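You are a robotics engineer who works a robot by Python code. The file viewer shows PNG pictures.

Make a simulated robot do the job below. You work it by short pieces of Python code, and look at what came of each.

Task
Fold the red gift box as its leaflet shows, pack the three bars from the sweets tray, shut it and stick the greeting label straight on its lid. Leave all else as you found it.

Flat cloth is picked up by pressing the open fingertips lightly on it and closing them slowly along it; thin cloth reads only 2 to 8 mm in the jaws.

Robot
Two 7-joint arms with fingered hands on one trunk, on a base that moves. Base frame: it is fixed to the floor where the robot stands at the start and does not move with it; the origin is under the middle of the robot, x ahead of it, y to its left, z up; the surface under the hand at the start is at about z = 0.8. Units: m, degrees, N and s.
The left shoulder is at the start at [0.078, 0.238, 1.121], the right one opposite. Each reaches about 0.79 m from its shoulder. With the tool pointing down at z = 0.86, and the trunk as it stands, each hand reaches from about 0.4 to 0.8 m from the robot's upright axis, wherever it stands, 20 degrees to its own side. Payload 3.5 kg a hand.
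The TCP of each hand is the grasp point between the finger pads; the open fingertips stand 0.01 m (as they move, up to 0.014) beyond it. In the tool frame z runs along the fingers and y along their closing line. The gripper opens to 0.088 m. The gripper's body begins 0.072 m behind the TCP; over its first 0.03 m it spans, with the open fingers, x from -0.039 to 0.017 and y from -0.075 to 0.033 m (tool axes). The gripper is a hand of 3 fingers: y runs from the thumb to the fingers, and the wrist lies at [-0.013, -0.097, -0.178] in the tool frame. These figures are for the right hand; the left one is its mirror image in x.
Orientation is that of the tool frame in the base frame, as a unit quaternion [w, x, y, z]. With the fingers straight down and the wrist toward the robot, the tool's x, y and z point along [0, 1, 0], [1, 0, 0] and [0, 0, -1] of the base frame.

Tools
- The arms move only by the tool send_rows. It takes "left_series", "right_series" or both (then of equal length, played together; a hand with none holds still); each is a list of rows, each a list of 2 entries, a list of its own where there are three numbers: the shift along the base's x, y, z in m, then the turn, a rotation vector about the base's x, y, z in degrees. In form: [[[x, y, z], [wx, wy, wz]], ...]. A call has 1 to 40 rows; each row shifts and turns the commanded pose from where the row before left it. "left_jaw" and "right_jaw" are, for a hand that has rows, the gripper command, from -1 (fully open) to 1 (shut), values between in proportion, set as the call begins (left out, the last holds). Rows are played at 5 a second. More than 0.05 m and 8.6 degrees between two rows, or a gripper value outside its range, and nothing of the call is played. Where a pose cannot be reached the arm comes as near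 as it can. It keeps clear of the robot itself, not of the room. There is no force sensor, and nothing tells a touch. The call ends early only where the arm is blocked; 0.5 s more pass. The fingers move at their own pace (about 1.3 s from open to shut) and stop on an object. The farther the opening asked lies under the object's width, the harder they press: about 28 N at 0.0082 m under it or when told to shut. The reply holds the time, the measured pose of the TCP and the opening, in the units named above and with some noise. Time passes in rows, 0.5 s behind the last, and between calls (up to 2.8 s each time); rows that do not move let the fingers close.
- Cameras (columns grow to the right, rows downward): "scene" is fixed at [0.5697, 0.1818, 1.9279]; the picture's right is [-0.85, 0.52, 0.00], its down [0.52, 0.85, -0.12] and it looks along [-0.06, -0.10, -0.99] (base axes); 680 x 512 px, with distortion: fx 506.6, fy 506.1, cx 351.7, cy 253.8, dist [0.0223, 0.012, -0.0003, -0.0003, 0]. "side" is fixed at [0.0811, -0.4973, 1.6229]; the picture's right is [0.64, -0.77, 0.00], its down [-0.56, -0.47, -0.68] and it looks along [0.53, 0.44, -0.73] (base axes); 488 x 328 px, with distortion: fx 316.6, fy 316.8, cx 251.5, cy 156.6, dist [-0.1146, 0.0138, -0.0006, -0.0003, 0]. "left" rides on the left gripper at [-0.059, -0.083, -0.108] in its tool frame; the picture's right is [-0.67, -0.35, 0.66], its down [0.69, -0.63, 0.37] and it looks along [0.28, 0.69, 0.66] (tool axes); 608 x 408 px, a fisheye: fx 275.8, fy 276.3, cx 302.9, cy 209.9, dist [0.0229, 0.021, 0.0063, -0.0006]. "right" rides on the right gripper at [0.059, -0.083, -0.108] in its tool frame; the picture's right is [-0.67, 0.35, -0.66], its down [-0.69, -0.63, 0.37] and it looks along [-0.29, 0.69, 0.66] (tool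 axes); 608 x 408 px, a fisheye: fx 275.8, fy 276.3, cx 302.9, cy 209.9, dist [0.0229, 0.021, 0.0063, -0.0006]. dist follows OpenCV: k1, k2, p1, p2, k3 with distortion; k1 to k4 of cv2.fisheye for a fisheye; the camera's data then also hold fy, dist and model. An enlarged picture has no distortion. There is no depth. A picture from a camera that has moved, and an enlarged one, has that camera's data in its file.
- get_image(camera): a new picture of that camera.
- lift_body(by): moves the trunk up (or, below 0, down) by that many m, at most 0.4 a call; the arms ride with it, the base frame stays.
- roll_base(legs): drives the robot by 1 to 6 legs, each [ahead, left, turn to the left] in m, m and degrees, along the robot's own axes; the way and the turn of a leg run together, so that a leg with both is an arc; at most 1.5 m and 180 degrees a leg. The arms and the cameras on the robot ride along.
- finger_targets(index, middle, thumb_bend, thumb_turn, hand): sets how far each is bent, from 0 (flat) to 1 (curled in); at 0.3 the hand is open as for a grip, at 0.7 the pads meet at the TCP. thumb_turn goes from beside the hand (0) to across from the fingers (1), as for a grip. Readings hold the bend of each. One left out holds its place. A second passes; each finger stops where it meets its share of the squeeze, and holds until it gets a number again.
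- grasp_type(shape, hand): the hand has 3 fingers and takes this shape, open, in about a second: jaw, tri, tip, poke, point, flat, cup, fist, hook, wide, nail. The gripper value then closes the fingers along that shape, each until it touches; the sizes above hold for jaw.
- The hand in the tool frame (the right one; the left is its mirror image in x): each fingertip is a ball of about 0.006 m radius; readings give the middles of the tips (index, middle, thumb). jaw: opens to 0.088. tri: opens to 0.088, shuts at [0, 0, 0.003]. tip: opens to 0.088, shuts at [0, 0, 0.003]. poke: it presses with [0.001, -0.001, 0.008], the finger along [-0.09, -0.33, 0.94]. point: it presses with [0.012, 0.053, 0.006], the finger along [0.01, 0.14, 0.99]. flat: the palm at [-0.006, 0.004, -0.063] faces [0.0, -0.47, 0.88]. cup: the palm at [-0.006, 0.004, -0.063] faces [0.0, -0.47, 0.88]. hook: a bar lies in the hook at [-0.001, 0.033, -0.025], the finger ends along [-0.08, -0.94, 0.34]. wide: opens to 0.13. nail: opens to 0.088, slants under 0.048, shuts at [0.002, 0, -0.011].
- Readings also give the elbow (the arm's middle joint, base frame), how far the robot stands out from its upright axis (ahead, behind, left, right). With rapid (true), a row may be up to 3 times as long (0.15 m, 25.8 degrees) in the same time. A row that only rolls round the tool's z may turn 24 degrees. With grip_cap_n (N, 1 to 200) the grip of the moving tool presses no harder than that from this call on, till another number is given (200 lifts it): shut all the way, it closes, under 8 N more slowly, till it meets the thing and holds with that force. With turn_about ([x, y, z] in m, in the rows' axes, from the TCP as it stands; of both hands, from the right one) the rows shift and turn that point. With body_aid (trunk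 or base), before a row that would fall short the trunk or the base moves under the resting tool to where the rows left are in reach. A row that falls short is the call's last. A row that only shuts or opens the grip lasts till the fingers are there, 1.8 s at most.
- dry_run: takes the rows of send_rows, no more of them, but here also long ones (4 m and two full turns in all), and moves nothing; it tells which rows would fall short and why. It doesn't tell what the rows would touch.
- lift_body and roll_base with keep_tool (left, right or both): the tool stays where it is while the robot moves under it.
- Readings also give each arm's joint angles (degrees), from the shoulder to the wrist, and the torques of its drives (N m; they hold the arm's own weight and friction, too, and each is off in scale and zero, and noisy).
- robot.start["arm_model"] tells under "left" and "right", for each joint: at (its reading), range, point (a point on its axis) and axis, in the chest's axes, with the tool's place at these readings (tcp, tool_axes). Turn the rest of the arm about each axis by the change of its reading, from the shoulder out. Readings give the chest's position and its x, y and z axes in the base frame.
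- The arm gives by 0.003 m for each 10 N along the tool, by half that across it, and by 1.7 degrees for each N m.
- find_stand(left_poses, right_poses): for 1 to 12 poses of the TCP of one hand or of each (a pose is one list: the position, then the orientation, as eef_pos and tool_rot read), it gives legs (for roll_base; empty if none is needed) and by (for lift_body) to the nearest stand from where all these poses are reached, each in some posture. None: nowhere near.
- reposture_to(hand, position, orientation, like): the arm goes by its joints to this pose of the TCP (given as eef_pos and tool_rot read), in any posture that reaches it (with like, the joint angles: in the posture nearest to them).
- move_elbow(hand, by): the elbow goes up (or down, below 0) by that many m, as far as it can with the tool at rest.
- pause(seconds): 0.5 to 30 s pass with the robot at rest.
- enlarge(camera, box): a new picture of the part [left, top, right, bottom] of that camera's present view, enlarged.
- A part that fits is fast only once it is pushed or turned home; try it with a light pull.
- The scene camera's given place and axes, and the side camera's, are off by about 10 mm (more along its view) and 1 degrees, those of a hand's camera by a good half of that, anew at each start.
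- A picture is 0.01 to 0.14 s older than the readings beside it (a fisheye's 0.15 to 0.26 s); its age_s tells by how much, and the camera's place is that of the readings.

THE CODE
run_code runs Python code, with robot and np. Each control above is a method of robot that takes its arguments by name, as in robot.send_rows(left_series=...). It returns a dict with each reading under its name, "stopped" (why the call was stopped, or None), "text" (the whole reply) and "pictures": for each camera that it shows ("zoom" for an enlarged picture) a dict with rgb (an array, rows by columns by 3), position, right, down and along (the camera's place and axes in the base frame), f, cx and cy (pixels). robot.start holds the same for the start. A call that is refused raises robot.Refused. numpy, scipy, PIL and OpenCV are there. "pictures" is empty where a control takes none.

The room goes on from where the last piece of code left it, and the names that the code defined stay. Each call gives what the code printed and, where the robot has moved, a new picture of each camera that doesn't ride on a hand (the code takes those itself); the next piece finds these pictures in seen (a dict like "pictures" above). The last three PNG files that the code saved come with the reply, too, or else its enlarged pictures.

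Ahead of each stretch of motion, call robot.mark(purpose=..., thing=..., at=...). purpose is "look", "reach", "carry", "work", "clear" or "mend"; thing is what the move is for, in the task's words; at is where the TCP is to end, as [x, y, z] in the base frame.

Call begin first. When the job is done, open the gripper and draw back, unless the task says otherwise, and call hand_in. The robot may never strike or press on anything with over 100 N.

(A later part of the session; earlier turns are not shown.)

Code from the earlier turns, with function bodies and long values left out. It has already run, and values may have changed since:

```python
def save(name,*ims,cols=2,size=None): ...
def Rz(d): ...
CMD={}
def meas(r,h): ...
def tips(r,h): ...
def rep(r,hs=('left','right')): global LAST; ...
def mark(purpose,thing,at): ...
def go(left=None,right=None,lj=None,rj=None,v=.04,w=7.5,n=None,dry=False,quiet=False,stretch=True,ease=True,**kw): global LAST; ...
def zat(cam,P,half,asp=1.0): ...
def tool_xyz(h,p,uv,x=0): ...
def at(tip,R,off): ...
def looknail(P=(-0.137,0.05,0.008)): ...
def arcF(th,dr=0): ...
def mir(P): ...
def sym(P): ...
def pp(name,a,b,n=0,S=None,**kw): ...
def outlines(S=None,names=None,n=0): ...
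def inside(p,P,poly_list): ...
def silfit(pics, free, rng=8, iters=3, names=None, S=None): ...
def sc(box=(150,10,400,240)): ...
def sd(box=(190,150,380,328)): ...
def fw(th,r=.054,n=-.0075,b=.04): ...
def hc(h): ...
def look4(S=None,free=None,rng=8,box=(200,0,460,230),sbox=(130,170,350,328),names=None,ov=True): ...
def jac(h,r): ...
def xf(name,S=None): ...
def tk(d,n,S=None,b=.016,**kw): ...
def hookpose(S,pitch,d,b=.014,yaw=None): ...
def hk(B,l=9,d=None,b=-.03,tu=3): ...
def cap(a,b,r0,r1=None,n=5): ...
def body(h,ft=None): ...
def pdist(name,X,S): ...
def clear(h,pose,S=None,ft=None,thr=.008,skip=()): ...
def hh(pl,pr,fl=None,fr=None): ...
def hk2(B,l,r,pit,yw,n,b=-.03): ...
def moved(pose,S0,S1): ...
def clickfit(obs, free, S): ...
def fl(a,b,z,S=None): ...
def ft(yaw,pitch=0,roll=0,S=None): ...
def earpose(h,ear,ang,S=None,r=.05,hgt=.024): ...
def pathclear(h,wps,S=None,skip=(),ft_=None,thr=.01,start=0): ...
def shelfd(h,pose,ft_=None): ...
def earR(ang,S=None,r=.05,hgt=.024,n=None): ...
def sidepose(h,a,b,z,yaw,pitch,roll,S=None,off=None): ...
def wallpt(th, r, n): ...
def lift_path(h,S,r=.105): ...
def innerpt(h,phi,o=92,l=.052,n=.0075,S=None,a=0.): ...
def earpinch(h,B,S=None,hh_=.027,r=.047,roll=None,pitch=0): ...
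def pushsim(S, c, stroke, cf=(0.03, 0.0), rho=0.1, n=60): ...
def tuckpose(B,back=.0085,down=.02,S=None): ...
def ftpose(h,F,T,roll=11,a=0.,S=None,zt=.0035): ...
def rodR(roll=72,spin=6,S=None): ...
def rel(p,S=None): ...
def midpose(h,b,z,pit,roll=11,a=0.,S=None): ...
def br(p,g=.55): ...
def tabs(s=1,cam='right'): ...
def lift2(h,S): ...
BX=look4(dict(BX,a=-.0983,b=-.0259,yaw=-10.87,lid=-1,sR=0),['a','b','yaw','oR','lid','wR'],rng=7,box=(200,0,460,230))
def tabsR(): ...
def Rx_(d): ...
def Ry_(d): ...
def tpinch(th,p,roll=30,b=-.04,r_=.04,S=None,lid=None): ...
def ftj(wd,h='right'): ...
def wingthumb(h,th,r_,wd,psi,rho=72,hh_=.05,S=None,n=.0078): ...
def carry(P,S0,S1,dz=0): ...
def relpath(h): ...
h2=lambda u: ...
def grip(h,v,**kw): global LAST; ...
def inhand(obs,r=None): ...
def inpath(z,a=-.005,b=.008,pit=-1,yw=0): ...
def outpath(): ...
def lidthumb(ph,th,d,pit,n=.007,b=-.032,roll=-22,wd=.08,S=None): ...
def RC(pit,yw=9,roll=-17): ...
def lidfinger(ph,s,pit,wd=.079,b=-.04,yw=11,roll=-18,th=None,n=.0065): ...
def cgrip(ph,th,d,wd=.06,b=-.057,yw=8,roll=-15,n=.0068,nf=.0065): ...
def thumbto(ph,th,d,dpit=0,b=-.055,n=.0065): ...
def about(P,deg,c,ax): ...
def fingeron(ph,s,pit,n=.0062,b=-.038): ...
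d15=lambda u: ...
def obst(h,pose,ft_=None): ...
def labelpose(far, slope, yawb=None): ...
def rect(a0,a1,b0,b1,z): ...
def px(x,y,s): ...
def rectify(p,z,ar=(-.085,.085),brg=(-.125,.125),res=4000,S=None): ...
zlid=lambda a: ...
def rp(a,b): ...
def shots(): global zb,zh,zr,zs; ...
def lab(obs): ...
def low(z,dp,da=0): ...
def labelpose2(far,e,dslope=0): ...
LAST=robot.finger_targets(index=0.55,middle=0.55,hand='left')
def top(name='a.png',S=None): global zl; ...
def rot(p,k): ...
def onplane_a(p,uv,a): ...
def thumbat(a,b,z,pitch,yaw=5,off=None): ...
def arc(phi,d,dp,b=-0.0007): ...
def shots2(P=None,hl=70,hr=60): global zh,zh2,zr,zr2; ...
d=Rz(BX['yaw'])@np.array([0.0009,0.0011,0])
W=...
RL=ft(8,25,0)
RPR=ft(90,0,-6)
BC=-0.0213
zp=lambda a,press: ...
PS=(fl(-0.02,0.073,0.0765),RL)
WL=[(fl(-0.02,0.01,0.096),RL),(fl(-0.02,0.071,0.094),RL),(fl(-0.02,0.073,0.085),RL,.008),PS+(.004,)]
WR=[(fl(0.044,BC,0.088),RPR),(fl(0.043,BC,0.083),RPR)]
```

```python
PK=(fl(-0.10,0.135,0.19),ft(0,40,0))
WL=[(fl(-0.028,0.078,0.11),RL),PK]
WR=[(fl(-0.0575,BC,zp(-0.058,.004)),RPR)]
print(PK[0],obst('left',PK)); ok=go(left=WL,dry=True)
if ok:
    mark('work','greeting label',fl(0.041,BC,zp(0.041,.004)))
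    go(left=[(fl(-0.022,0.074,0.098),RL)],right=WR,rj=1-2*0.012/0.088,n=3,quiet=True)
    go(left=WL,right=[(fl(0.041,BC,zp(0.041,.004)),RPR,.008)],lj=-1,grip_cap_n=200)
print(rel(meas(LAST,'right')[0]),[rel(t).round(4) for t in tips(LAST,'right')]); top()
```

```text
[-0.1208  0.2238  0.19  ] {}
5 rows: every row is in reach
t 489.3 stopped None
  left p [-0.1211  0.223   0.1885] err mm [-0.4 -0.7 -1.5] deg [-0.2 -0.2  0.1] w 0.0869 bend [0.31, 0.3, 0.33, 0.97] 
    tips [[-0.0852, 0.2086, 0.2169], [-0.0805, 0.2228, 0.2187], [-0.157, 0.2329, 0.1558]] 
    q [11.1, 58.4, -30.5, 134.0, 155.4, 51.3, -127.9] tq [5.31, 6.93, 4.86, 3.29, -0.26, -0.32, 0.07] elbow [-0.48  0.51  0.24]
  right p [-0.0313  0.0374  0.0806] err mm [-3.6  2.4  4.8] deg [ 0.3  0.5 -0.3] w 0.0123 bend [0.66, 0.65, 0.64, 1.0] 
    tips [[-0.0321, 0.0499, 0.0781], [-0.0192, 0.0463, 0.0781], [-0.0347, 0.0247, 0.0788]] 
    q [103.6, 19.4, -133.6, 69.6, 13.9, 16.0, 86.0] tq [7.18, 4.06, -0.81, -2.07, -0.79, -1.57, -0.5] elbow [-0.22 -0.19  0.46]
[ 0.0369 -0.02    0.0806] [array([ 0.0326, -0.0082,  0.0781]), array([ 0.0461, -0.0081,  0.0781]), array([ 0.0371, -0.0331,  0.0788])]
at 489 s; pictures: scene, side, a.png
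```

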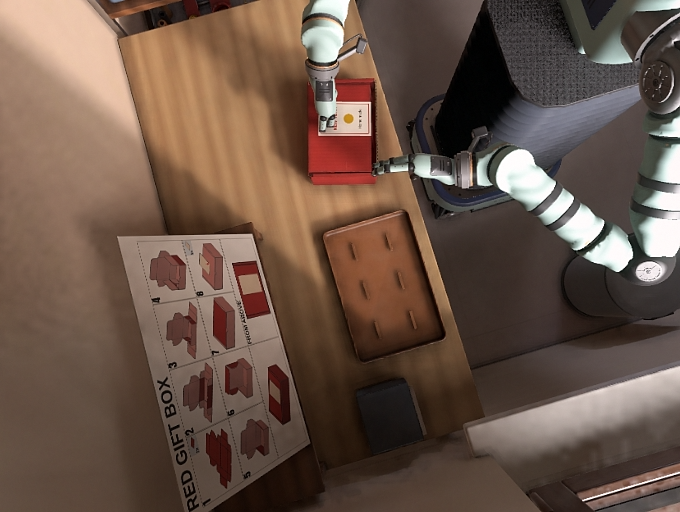

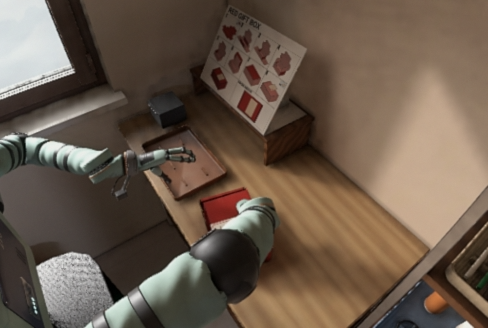

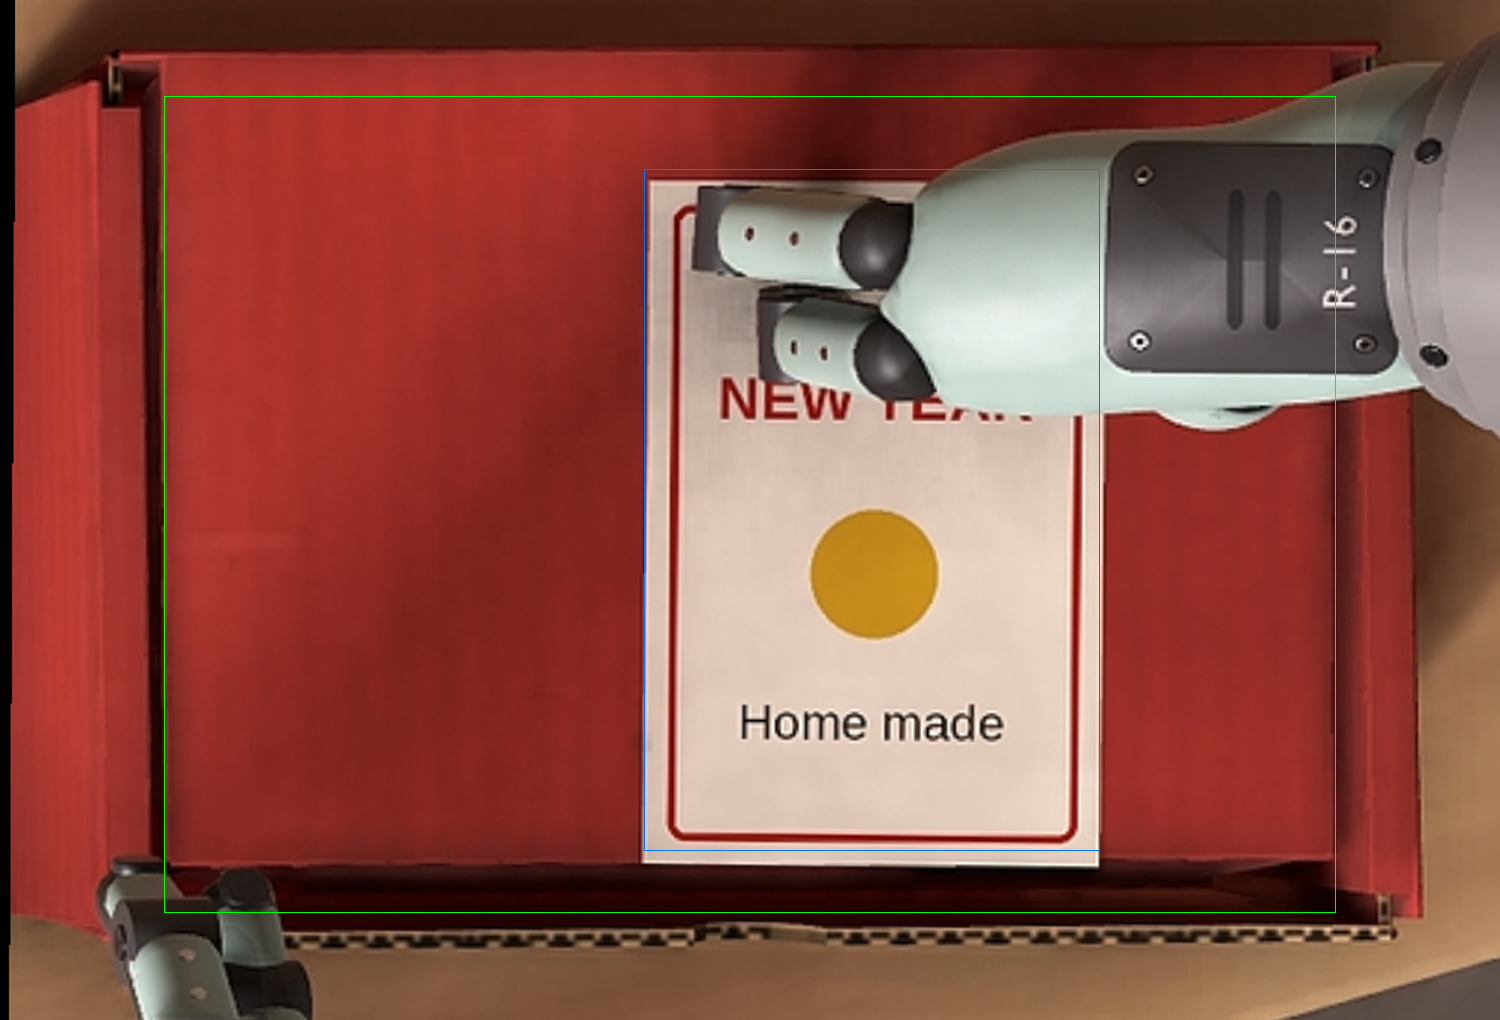

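```python
mark('mend','red gift box',fl(0.008,BC,zp(0.008,.0035)))
go(right=[(fl(0.008,BC,zp(0.008,.0035)),RPR,.006)])
print(rel(meas(LAST,'right')[0])); top()
zr=zat('right',fl(-0.02,-0.04,0.06),160); zh=zat('left',fl(0.0,0.03,0.06),150); save('b.png',br(zr,.8),br(zh,.7),size=1.5)
```

```text
t 491.2 stopped None
  right p [-0.0563  0.0435  0.0796] err mm [ 3.1 -0.4  4.2] deg [-0.  -0.1 -0.4] w 0.014 bend [0.64, 0.65, 0.63, 1.0] 
    tips [[-0.058, 0.0571, 0.0757], [-0.0441, 0.0524, 0.0772], [-0.0581, 0.0278, 0.0779]] 
    q [105.3, 21.3, -131.7, 78.5, 16.1, 7.5, 87.2] tq [6.08, -2.23, 1.76, 2.99, -0.05, 1.04, 0.04] elbow [-0.22 -0.19  0.47]
[ 0.0111 -0.0209  0.0796]
at 491 s; pictures: scene, side, a.png, b.png
```

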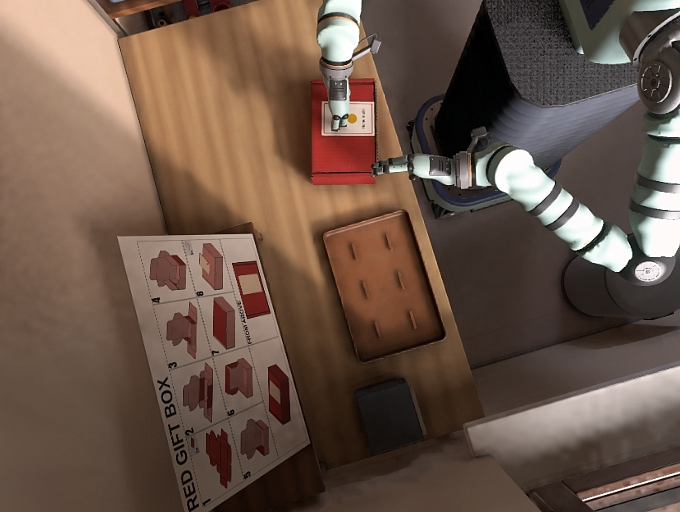

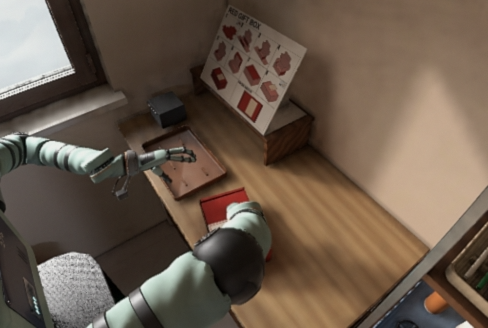

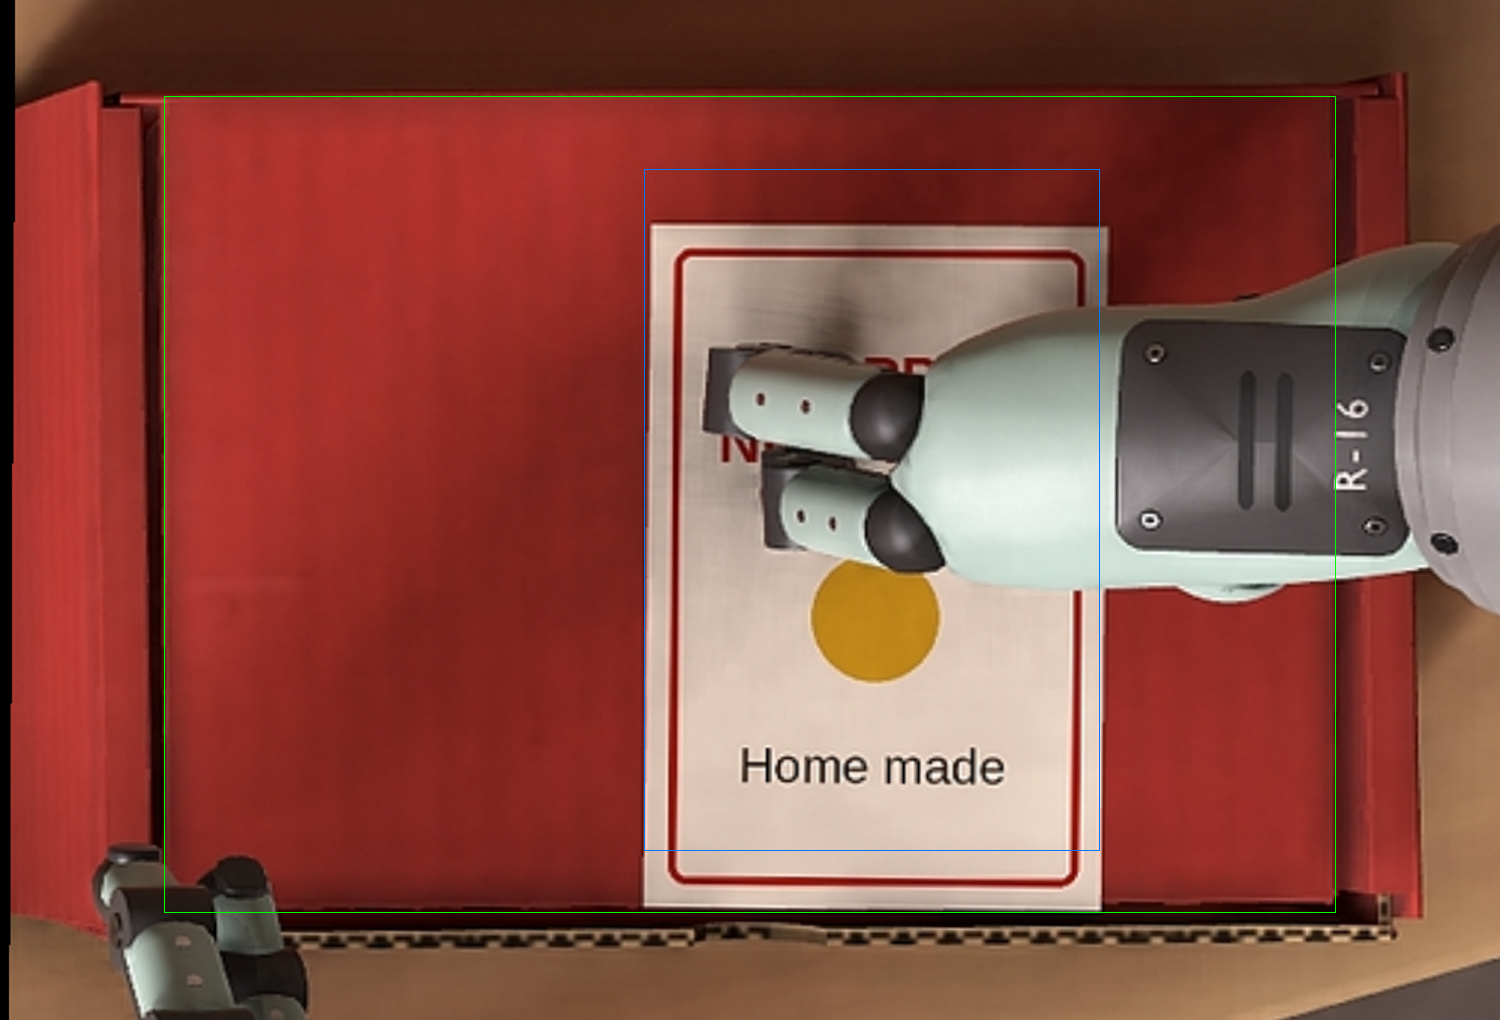

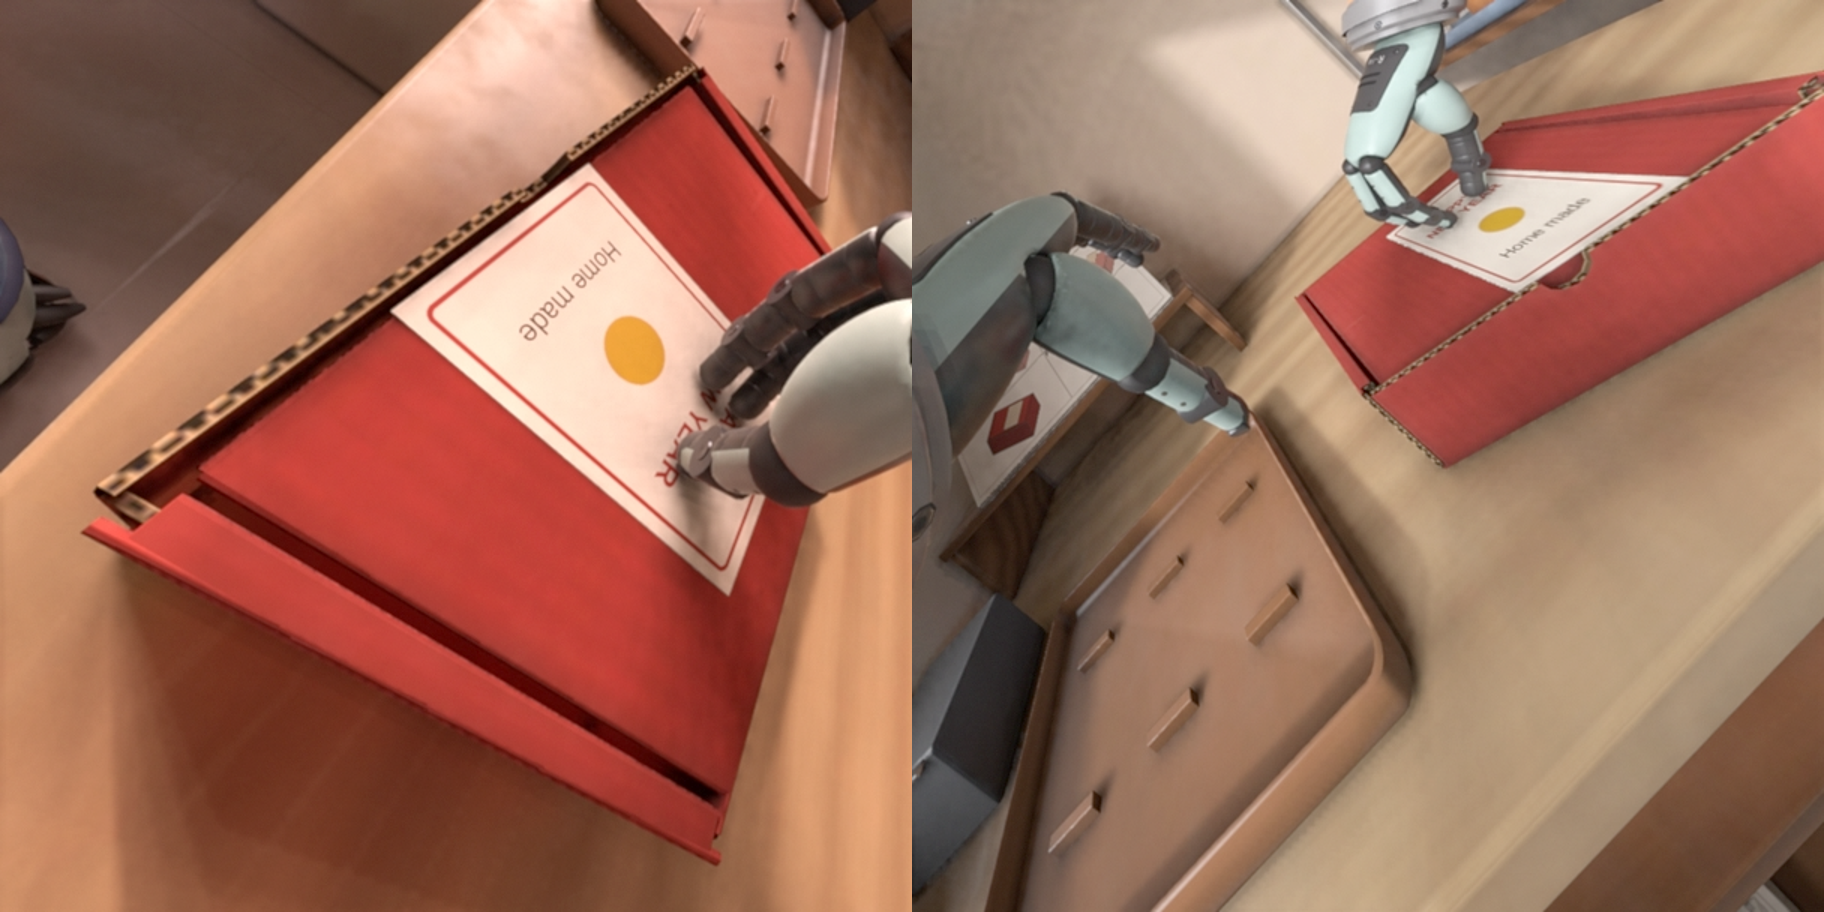

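```python
PK=(fl(-0.085,-0.15,0.20),ft(70,10,-6))
W=[(fl(0.008,BC,0.092),RPR,.01)]; W2=[(fl(-0.005,-0.04,0.13),RPR),PK]
print(PK[0],obst('right',PK),hh(CMD['left'],PK))
if go(right=W+W2,dry=True):
    mark('clear','red gift box',PK[0]); go(right=W,quiet=True); go(right=W2,rj=-1,grip_cap_n=200)
top()
zr=zat('right',fl(0,0,0.05),150); zh=zat('left',fl(0.0,0.0,0.05),110); zs=zat('side',fl(0,0,0.05),45); save('b.png',br(zr,.8),br(zh,.7),br(zs,.8),size=1.4)
```

```text
[-0.1839 -0.0546  0.2   ] {} (np.float64(0.217), 'cam-f0')
8 rows: every row is in reach
t 493.8 stopped None
  right p [-0.1847 -0.055   0.1974] err mm [-0.7 -0.4 -2.6] deg [ 0.2  0.2 -0.3] w 0.0816 bend [0.33, 0.3, 0.34, 0.97] 
    tips [[-0.1617, -0.0147, 0.2008], [-0.1483, -0.0201, 0.2025], [-0.2136, -0.0958, 0.188]] 
    q [111.8, 60.3, -123.4, 135.6, 20.7, -36.6, 103.4] tq [8.6, -0.04, 4.25, 0.86, -0.39, -0.19, -0.12] elbow [-0.29 -0.37  0.55]
at 495 s; pictures: scene, side, a.png, b.png
```

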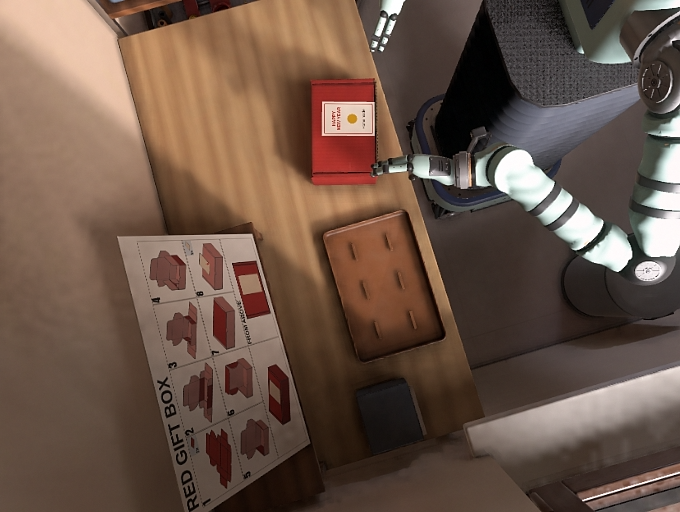

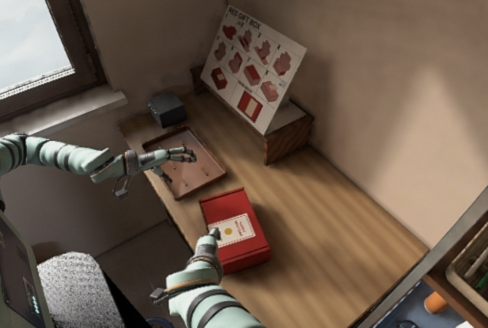

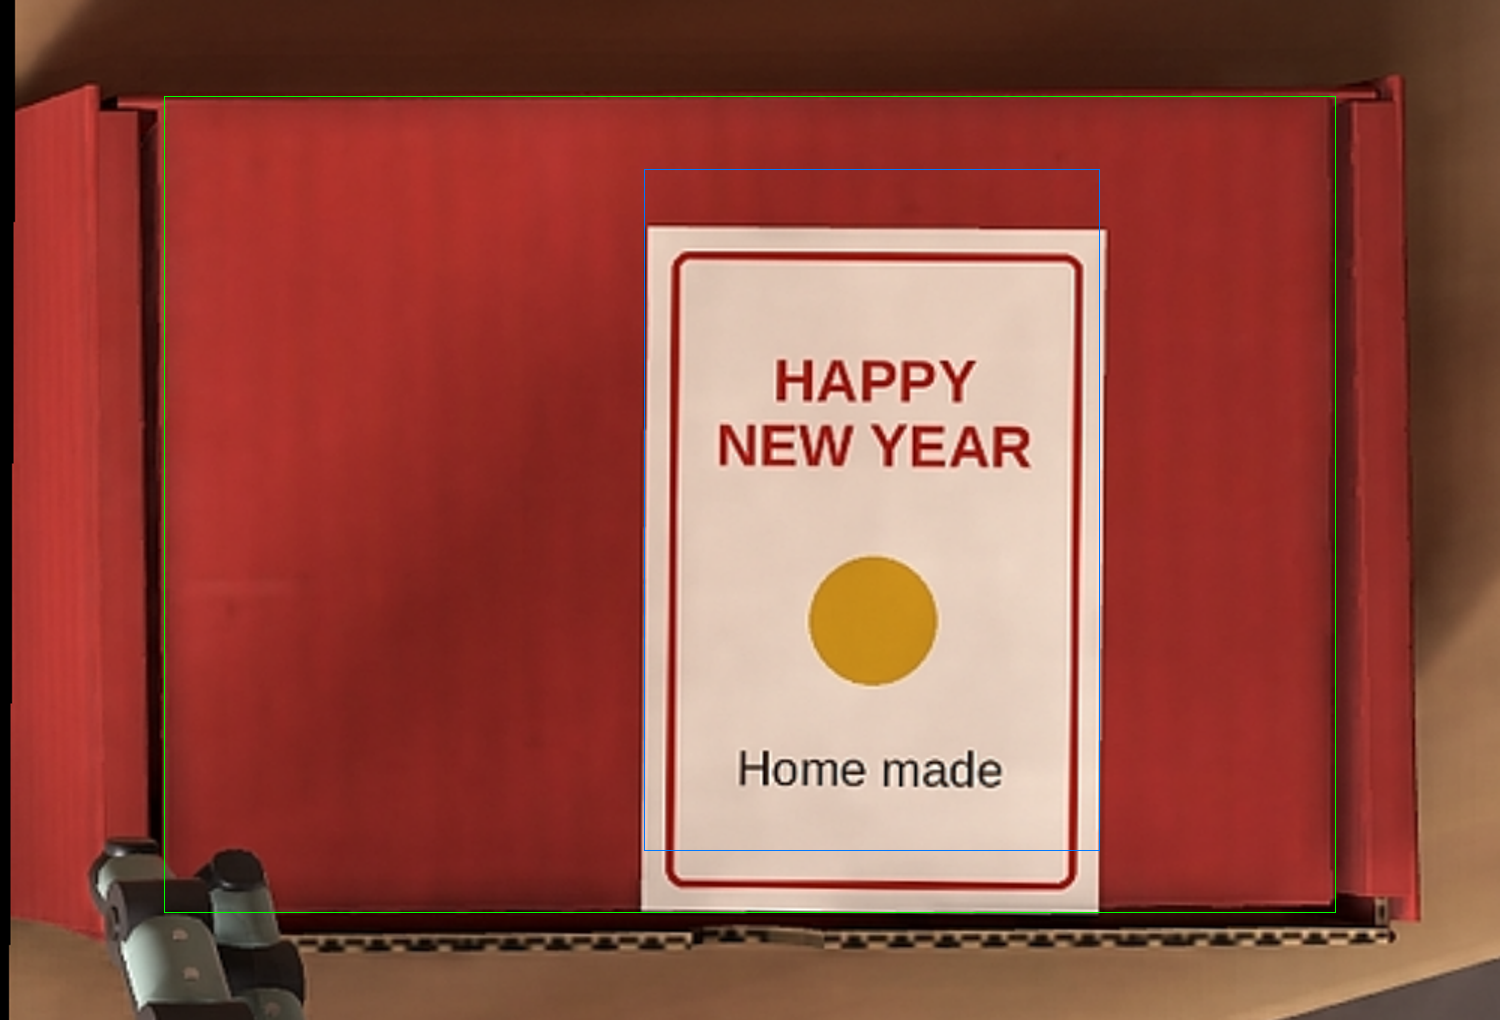

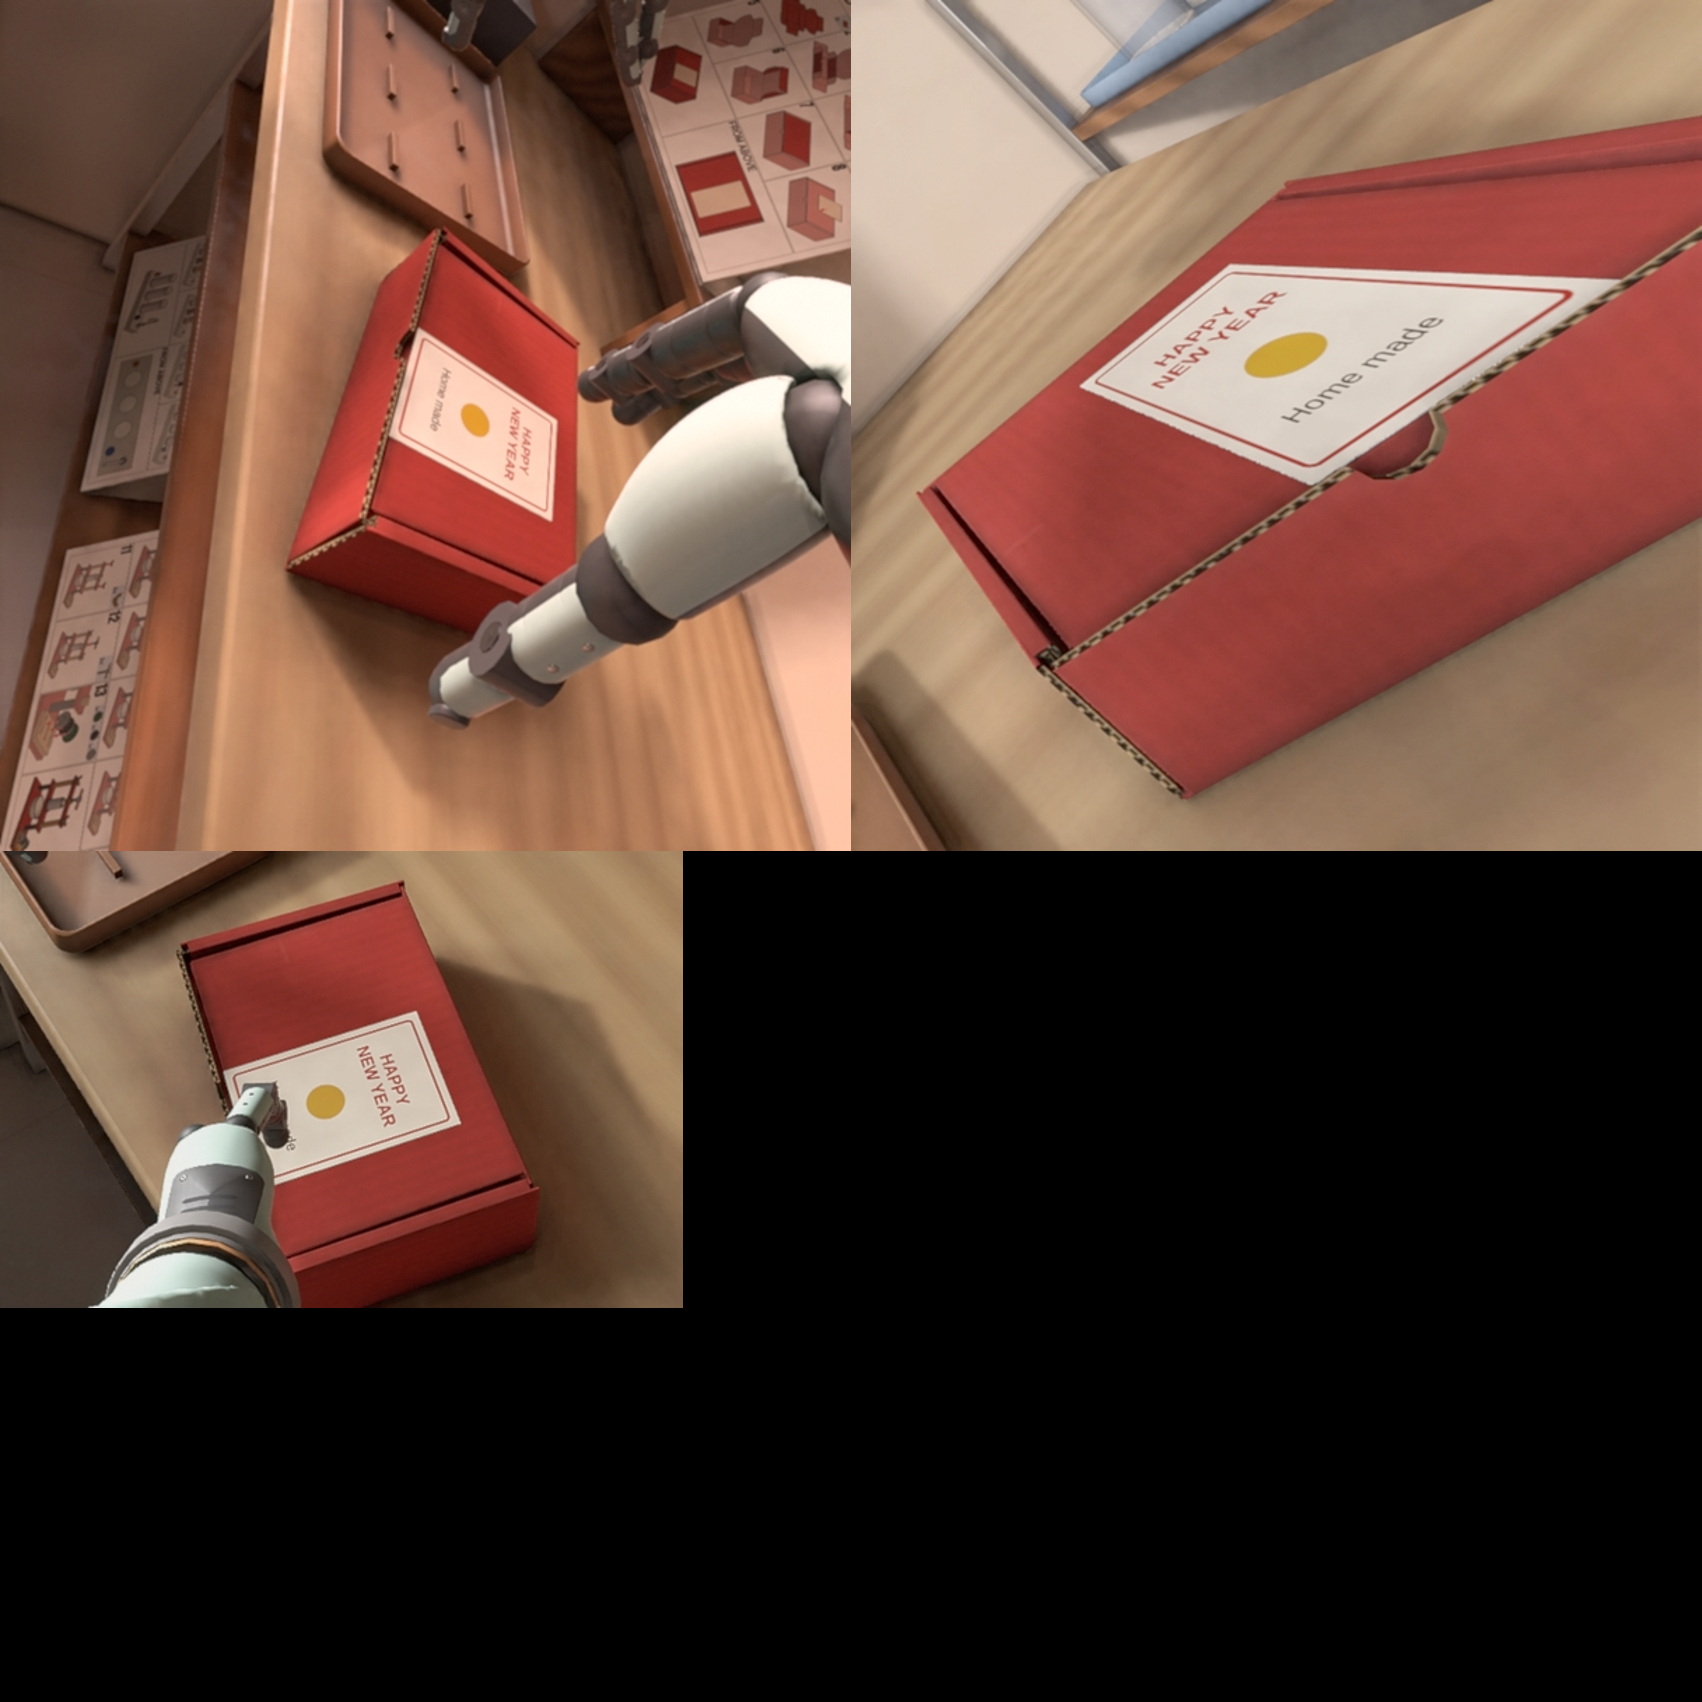

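```python
s0=robot.start['pictures']; a=robot.get_image(camera='scene')['pictures']['scene']; b=robot.get_image(camera='side')['pictures']['side']
save('a.png',s0['scene'],a,size=1.4); save('b.png',s0['side'],b,size=1.8)
```

```text
at 497 s; pictures: a.png, b.png
```

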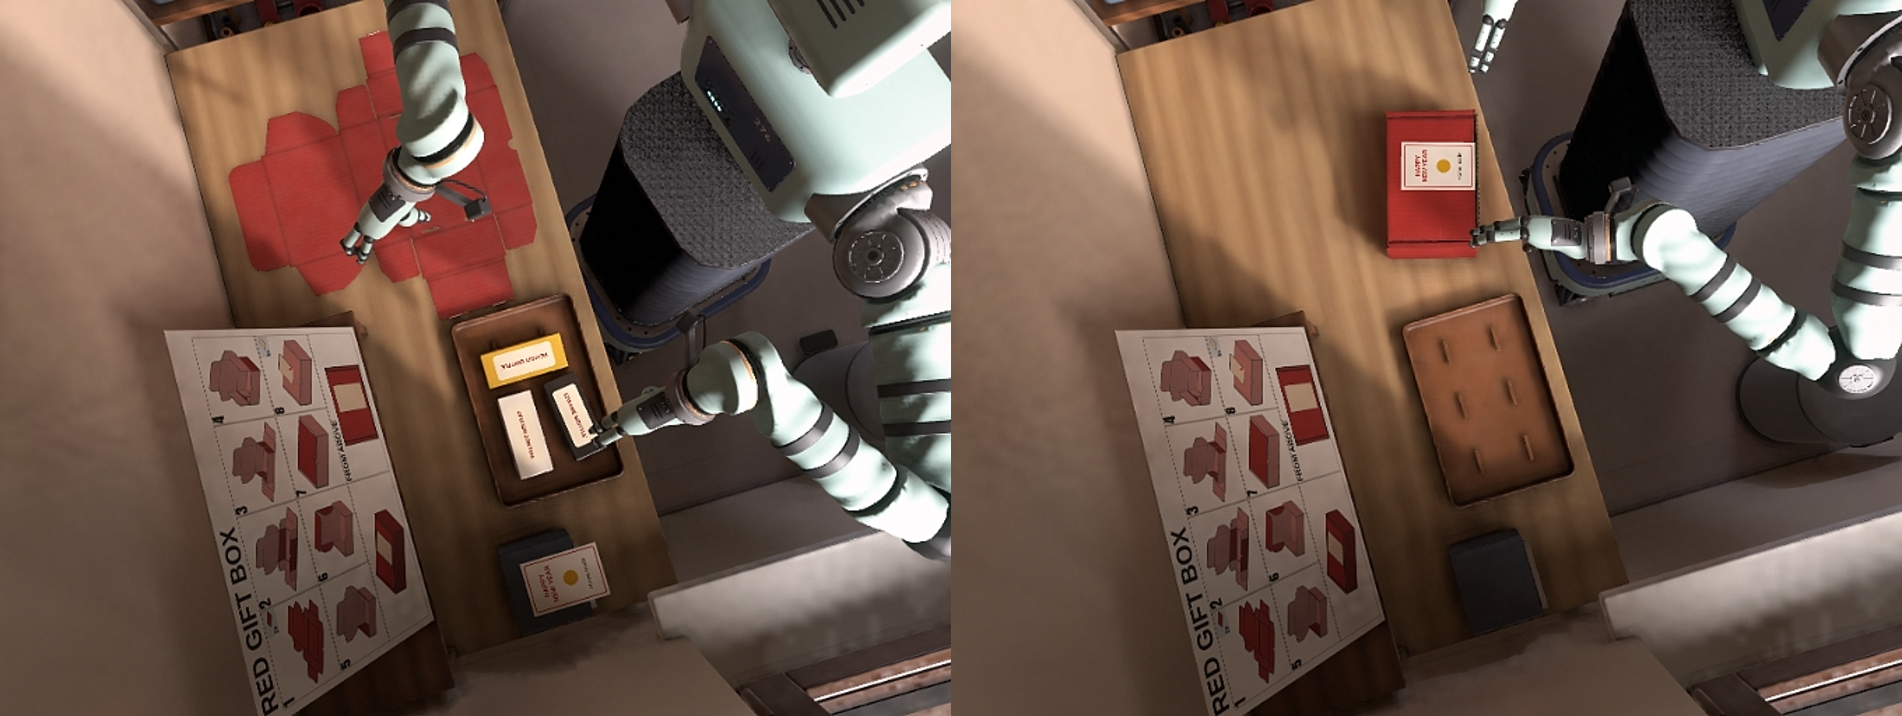

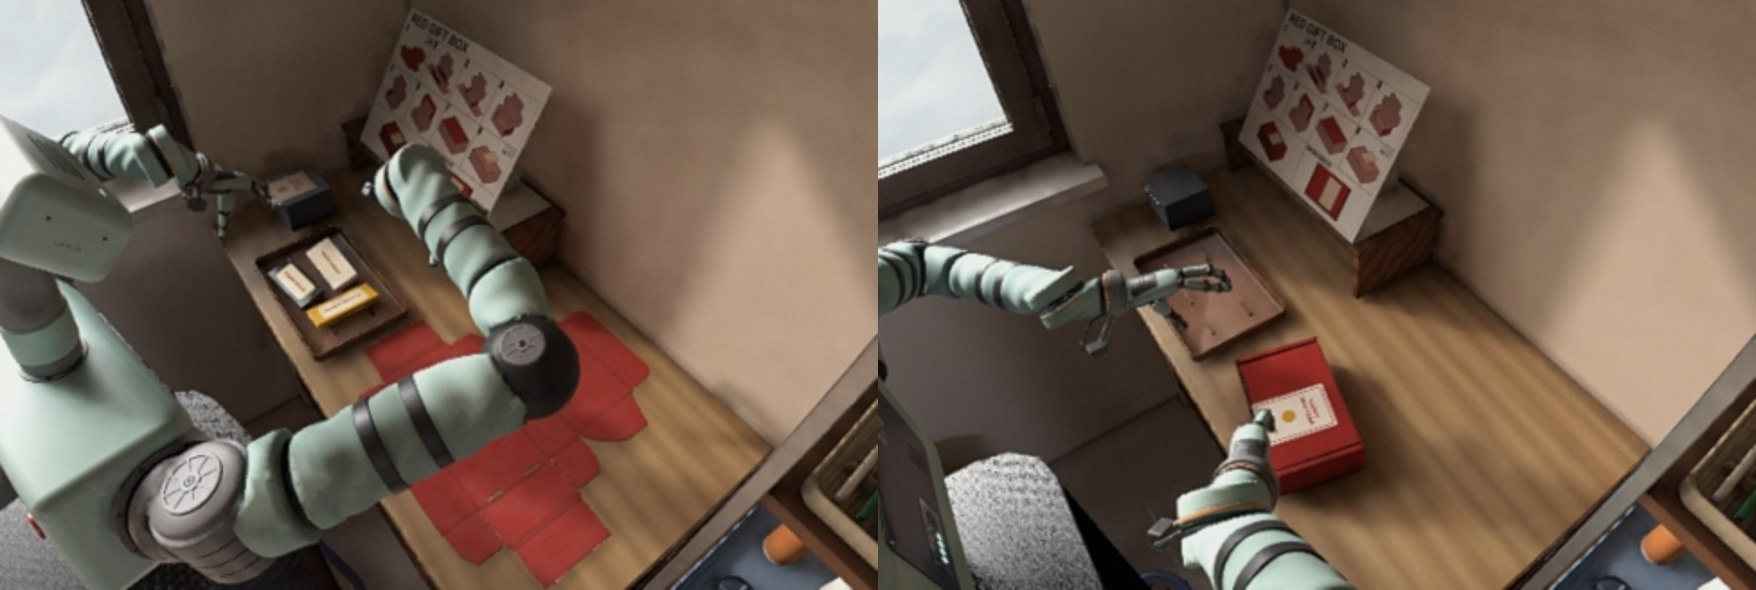

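Request:
hand_in()

```text
Handed in.
```

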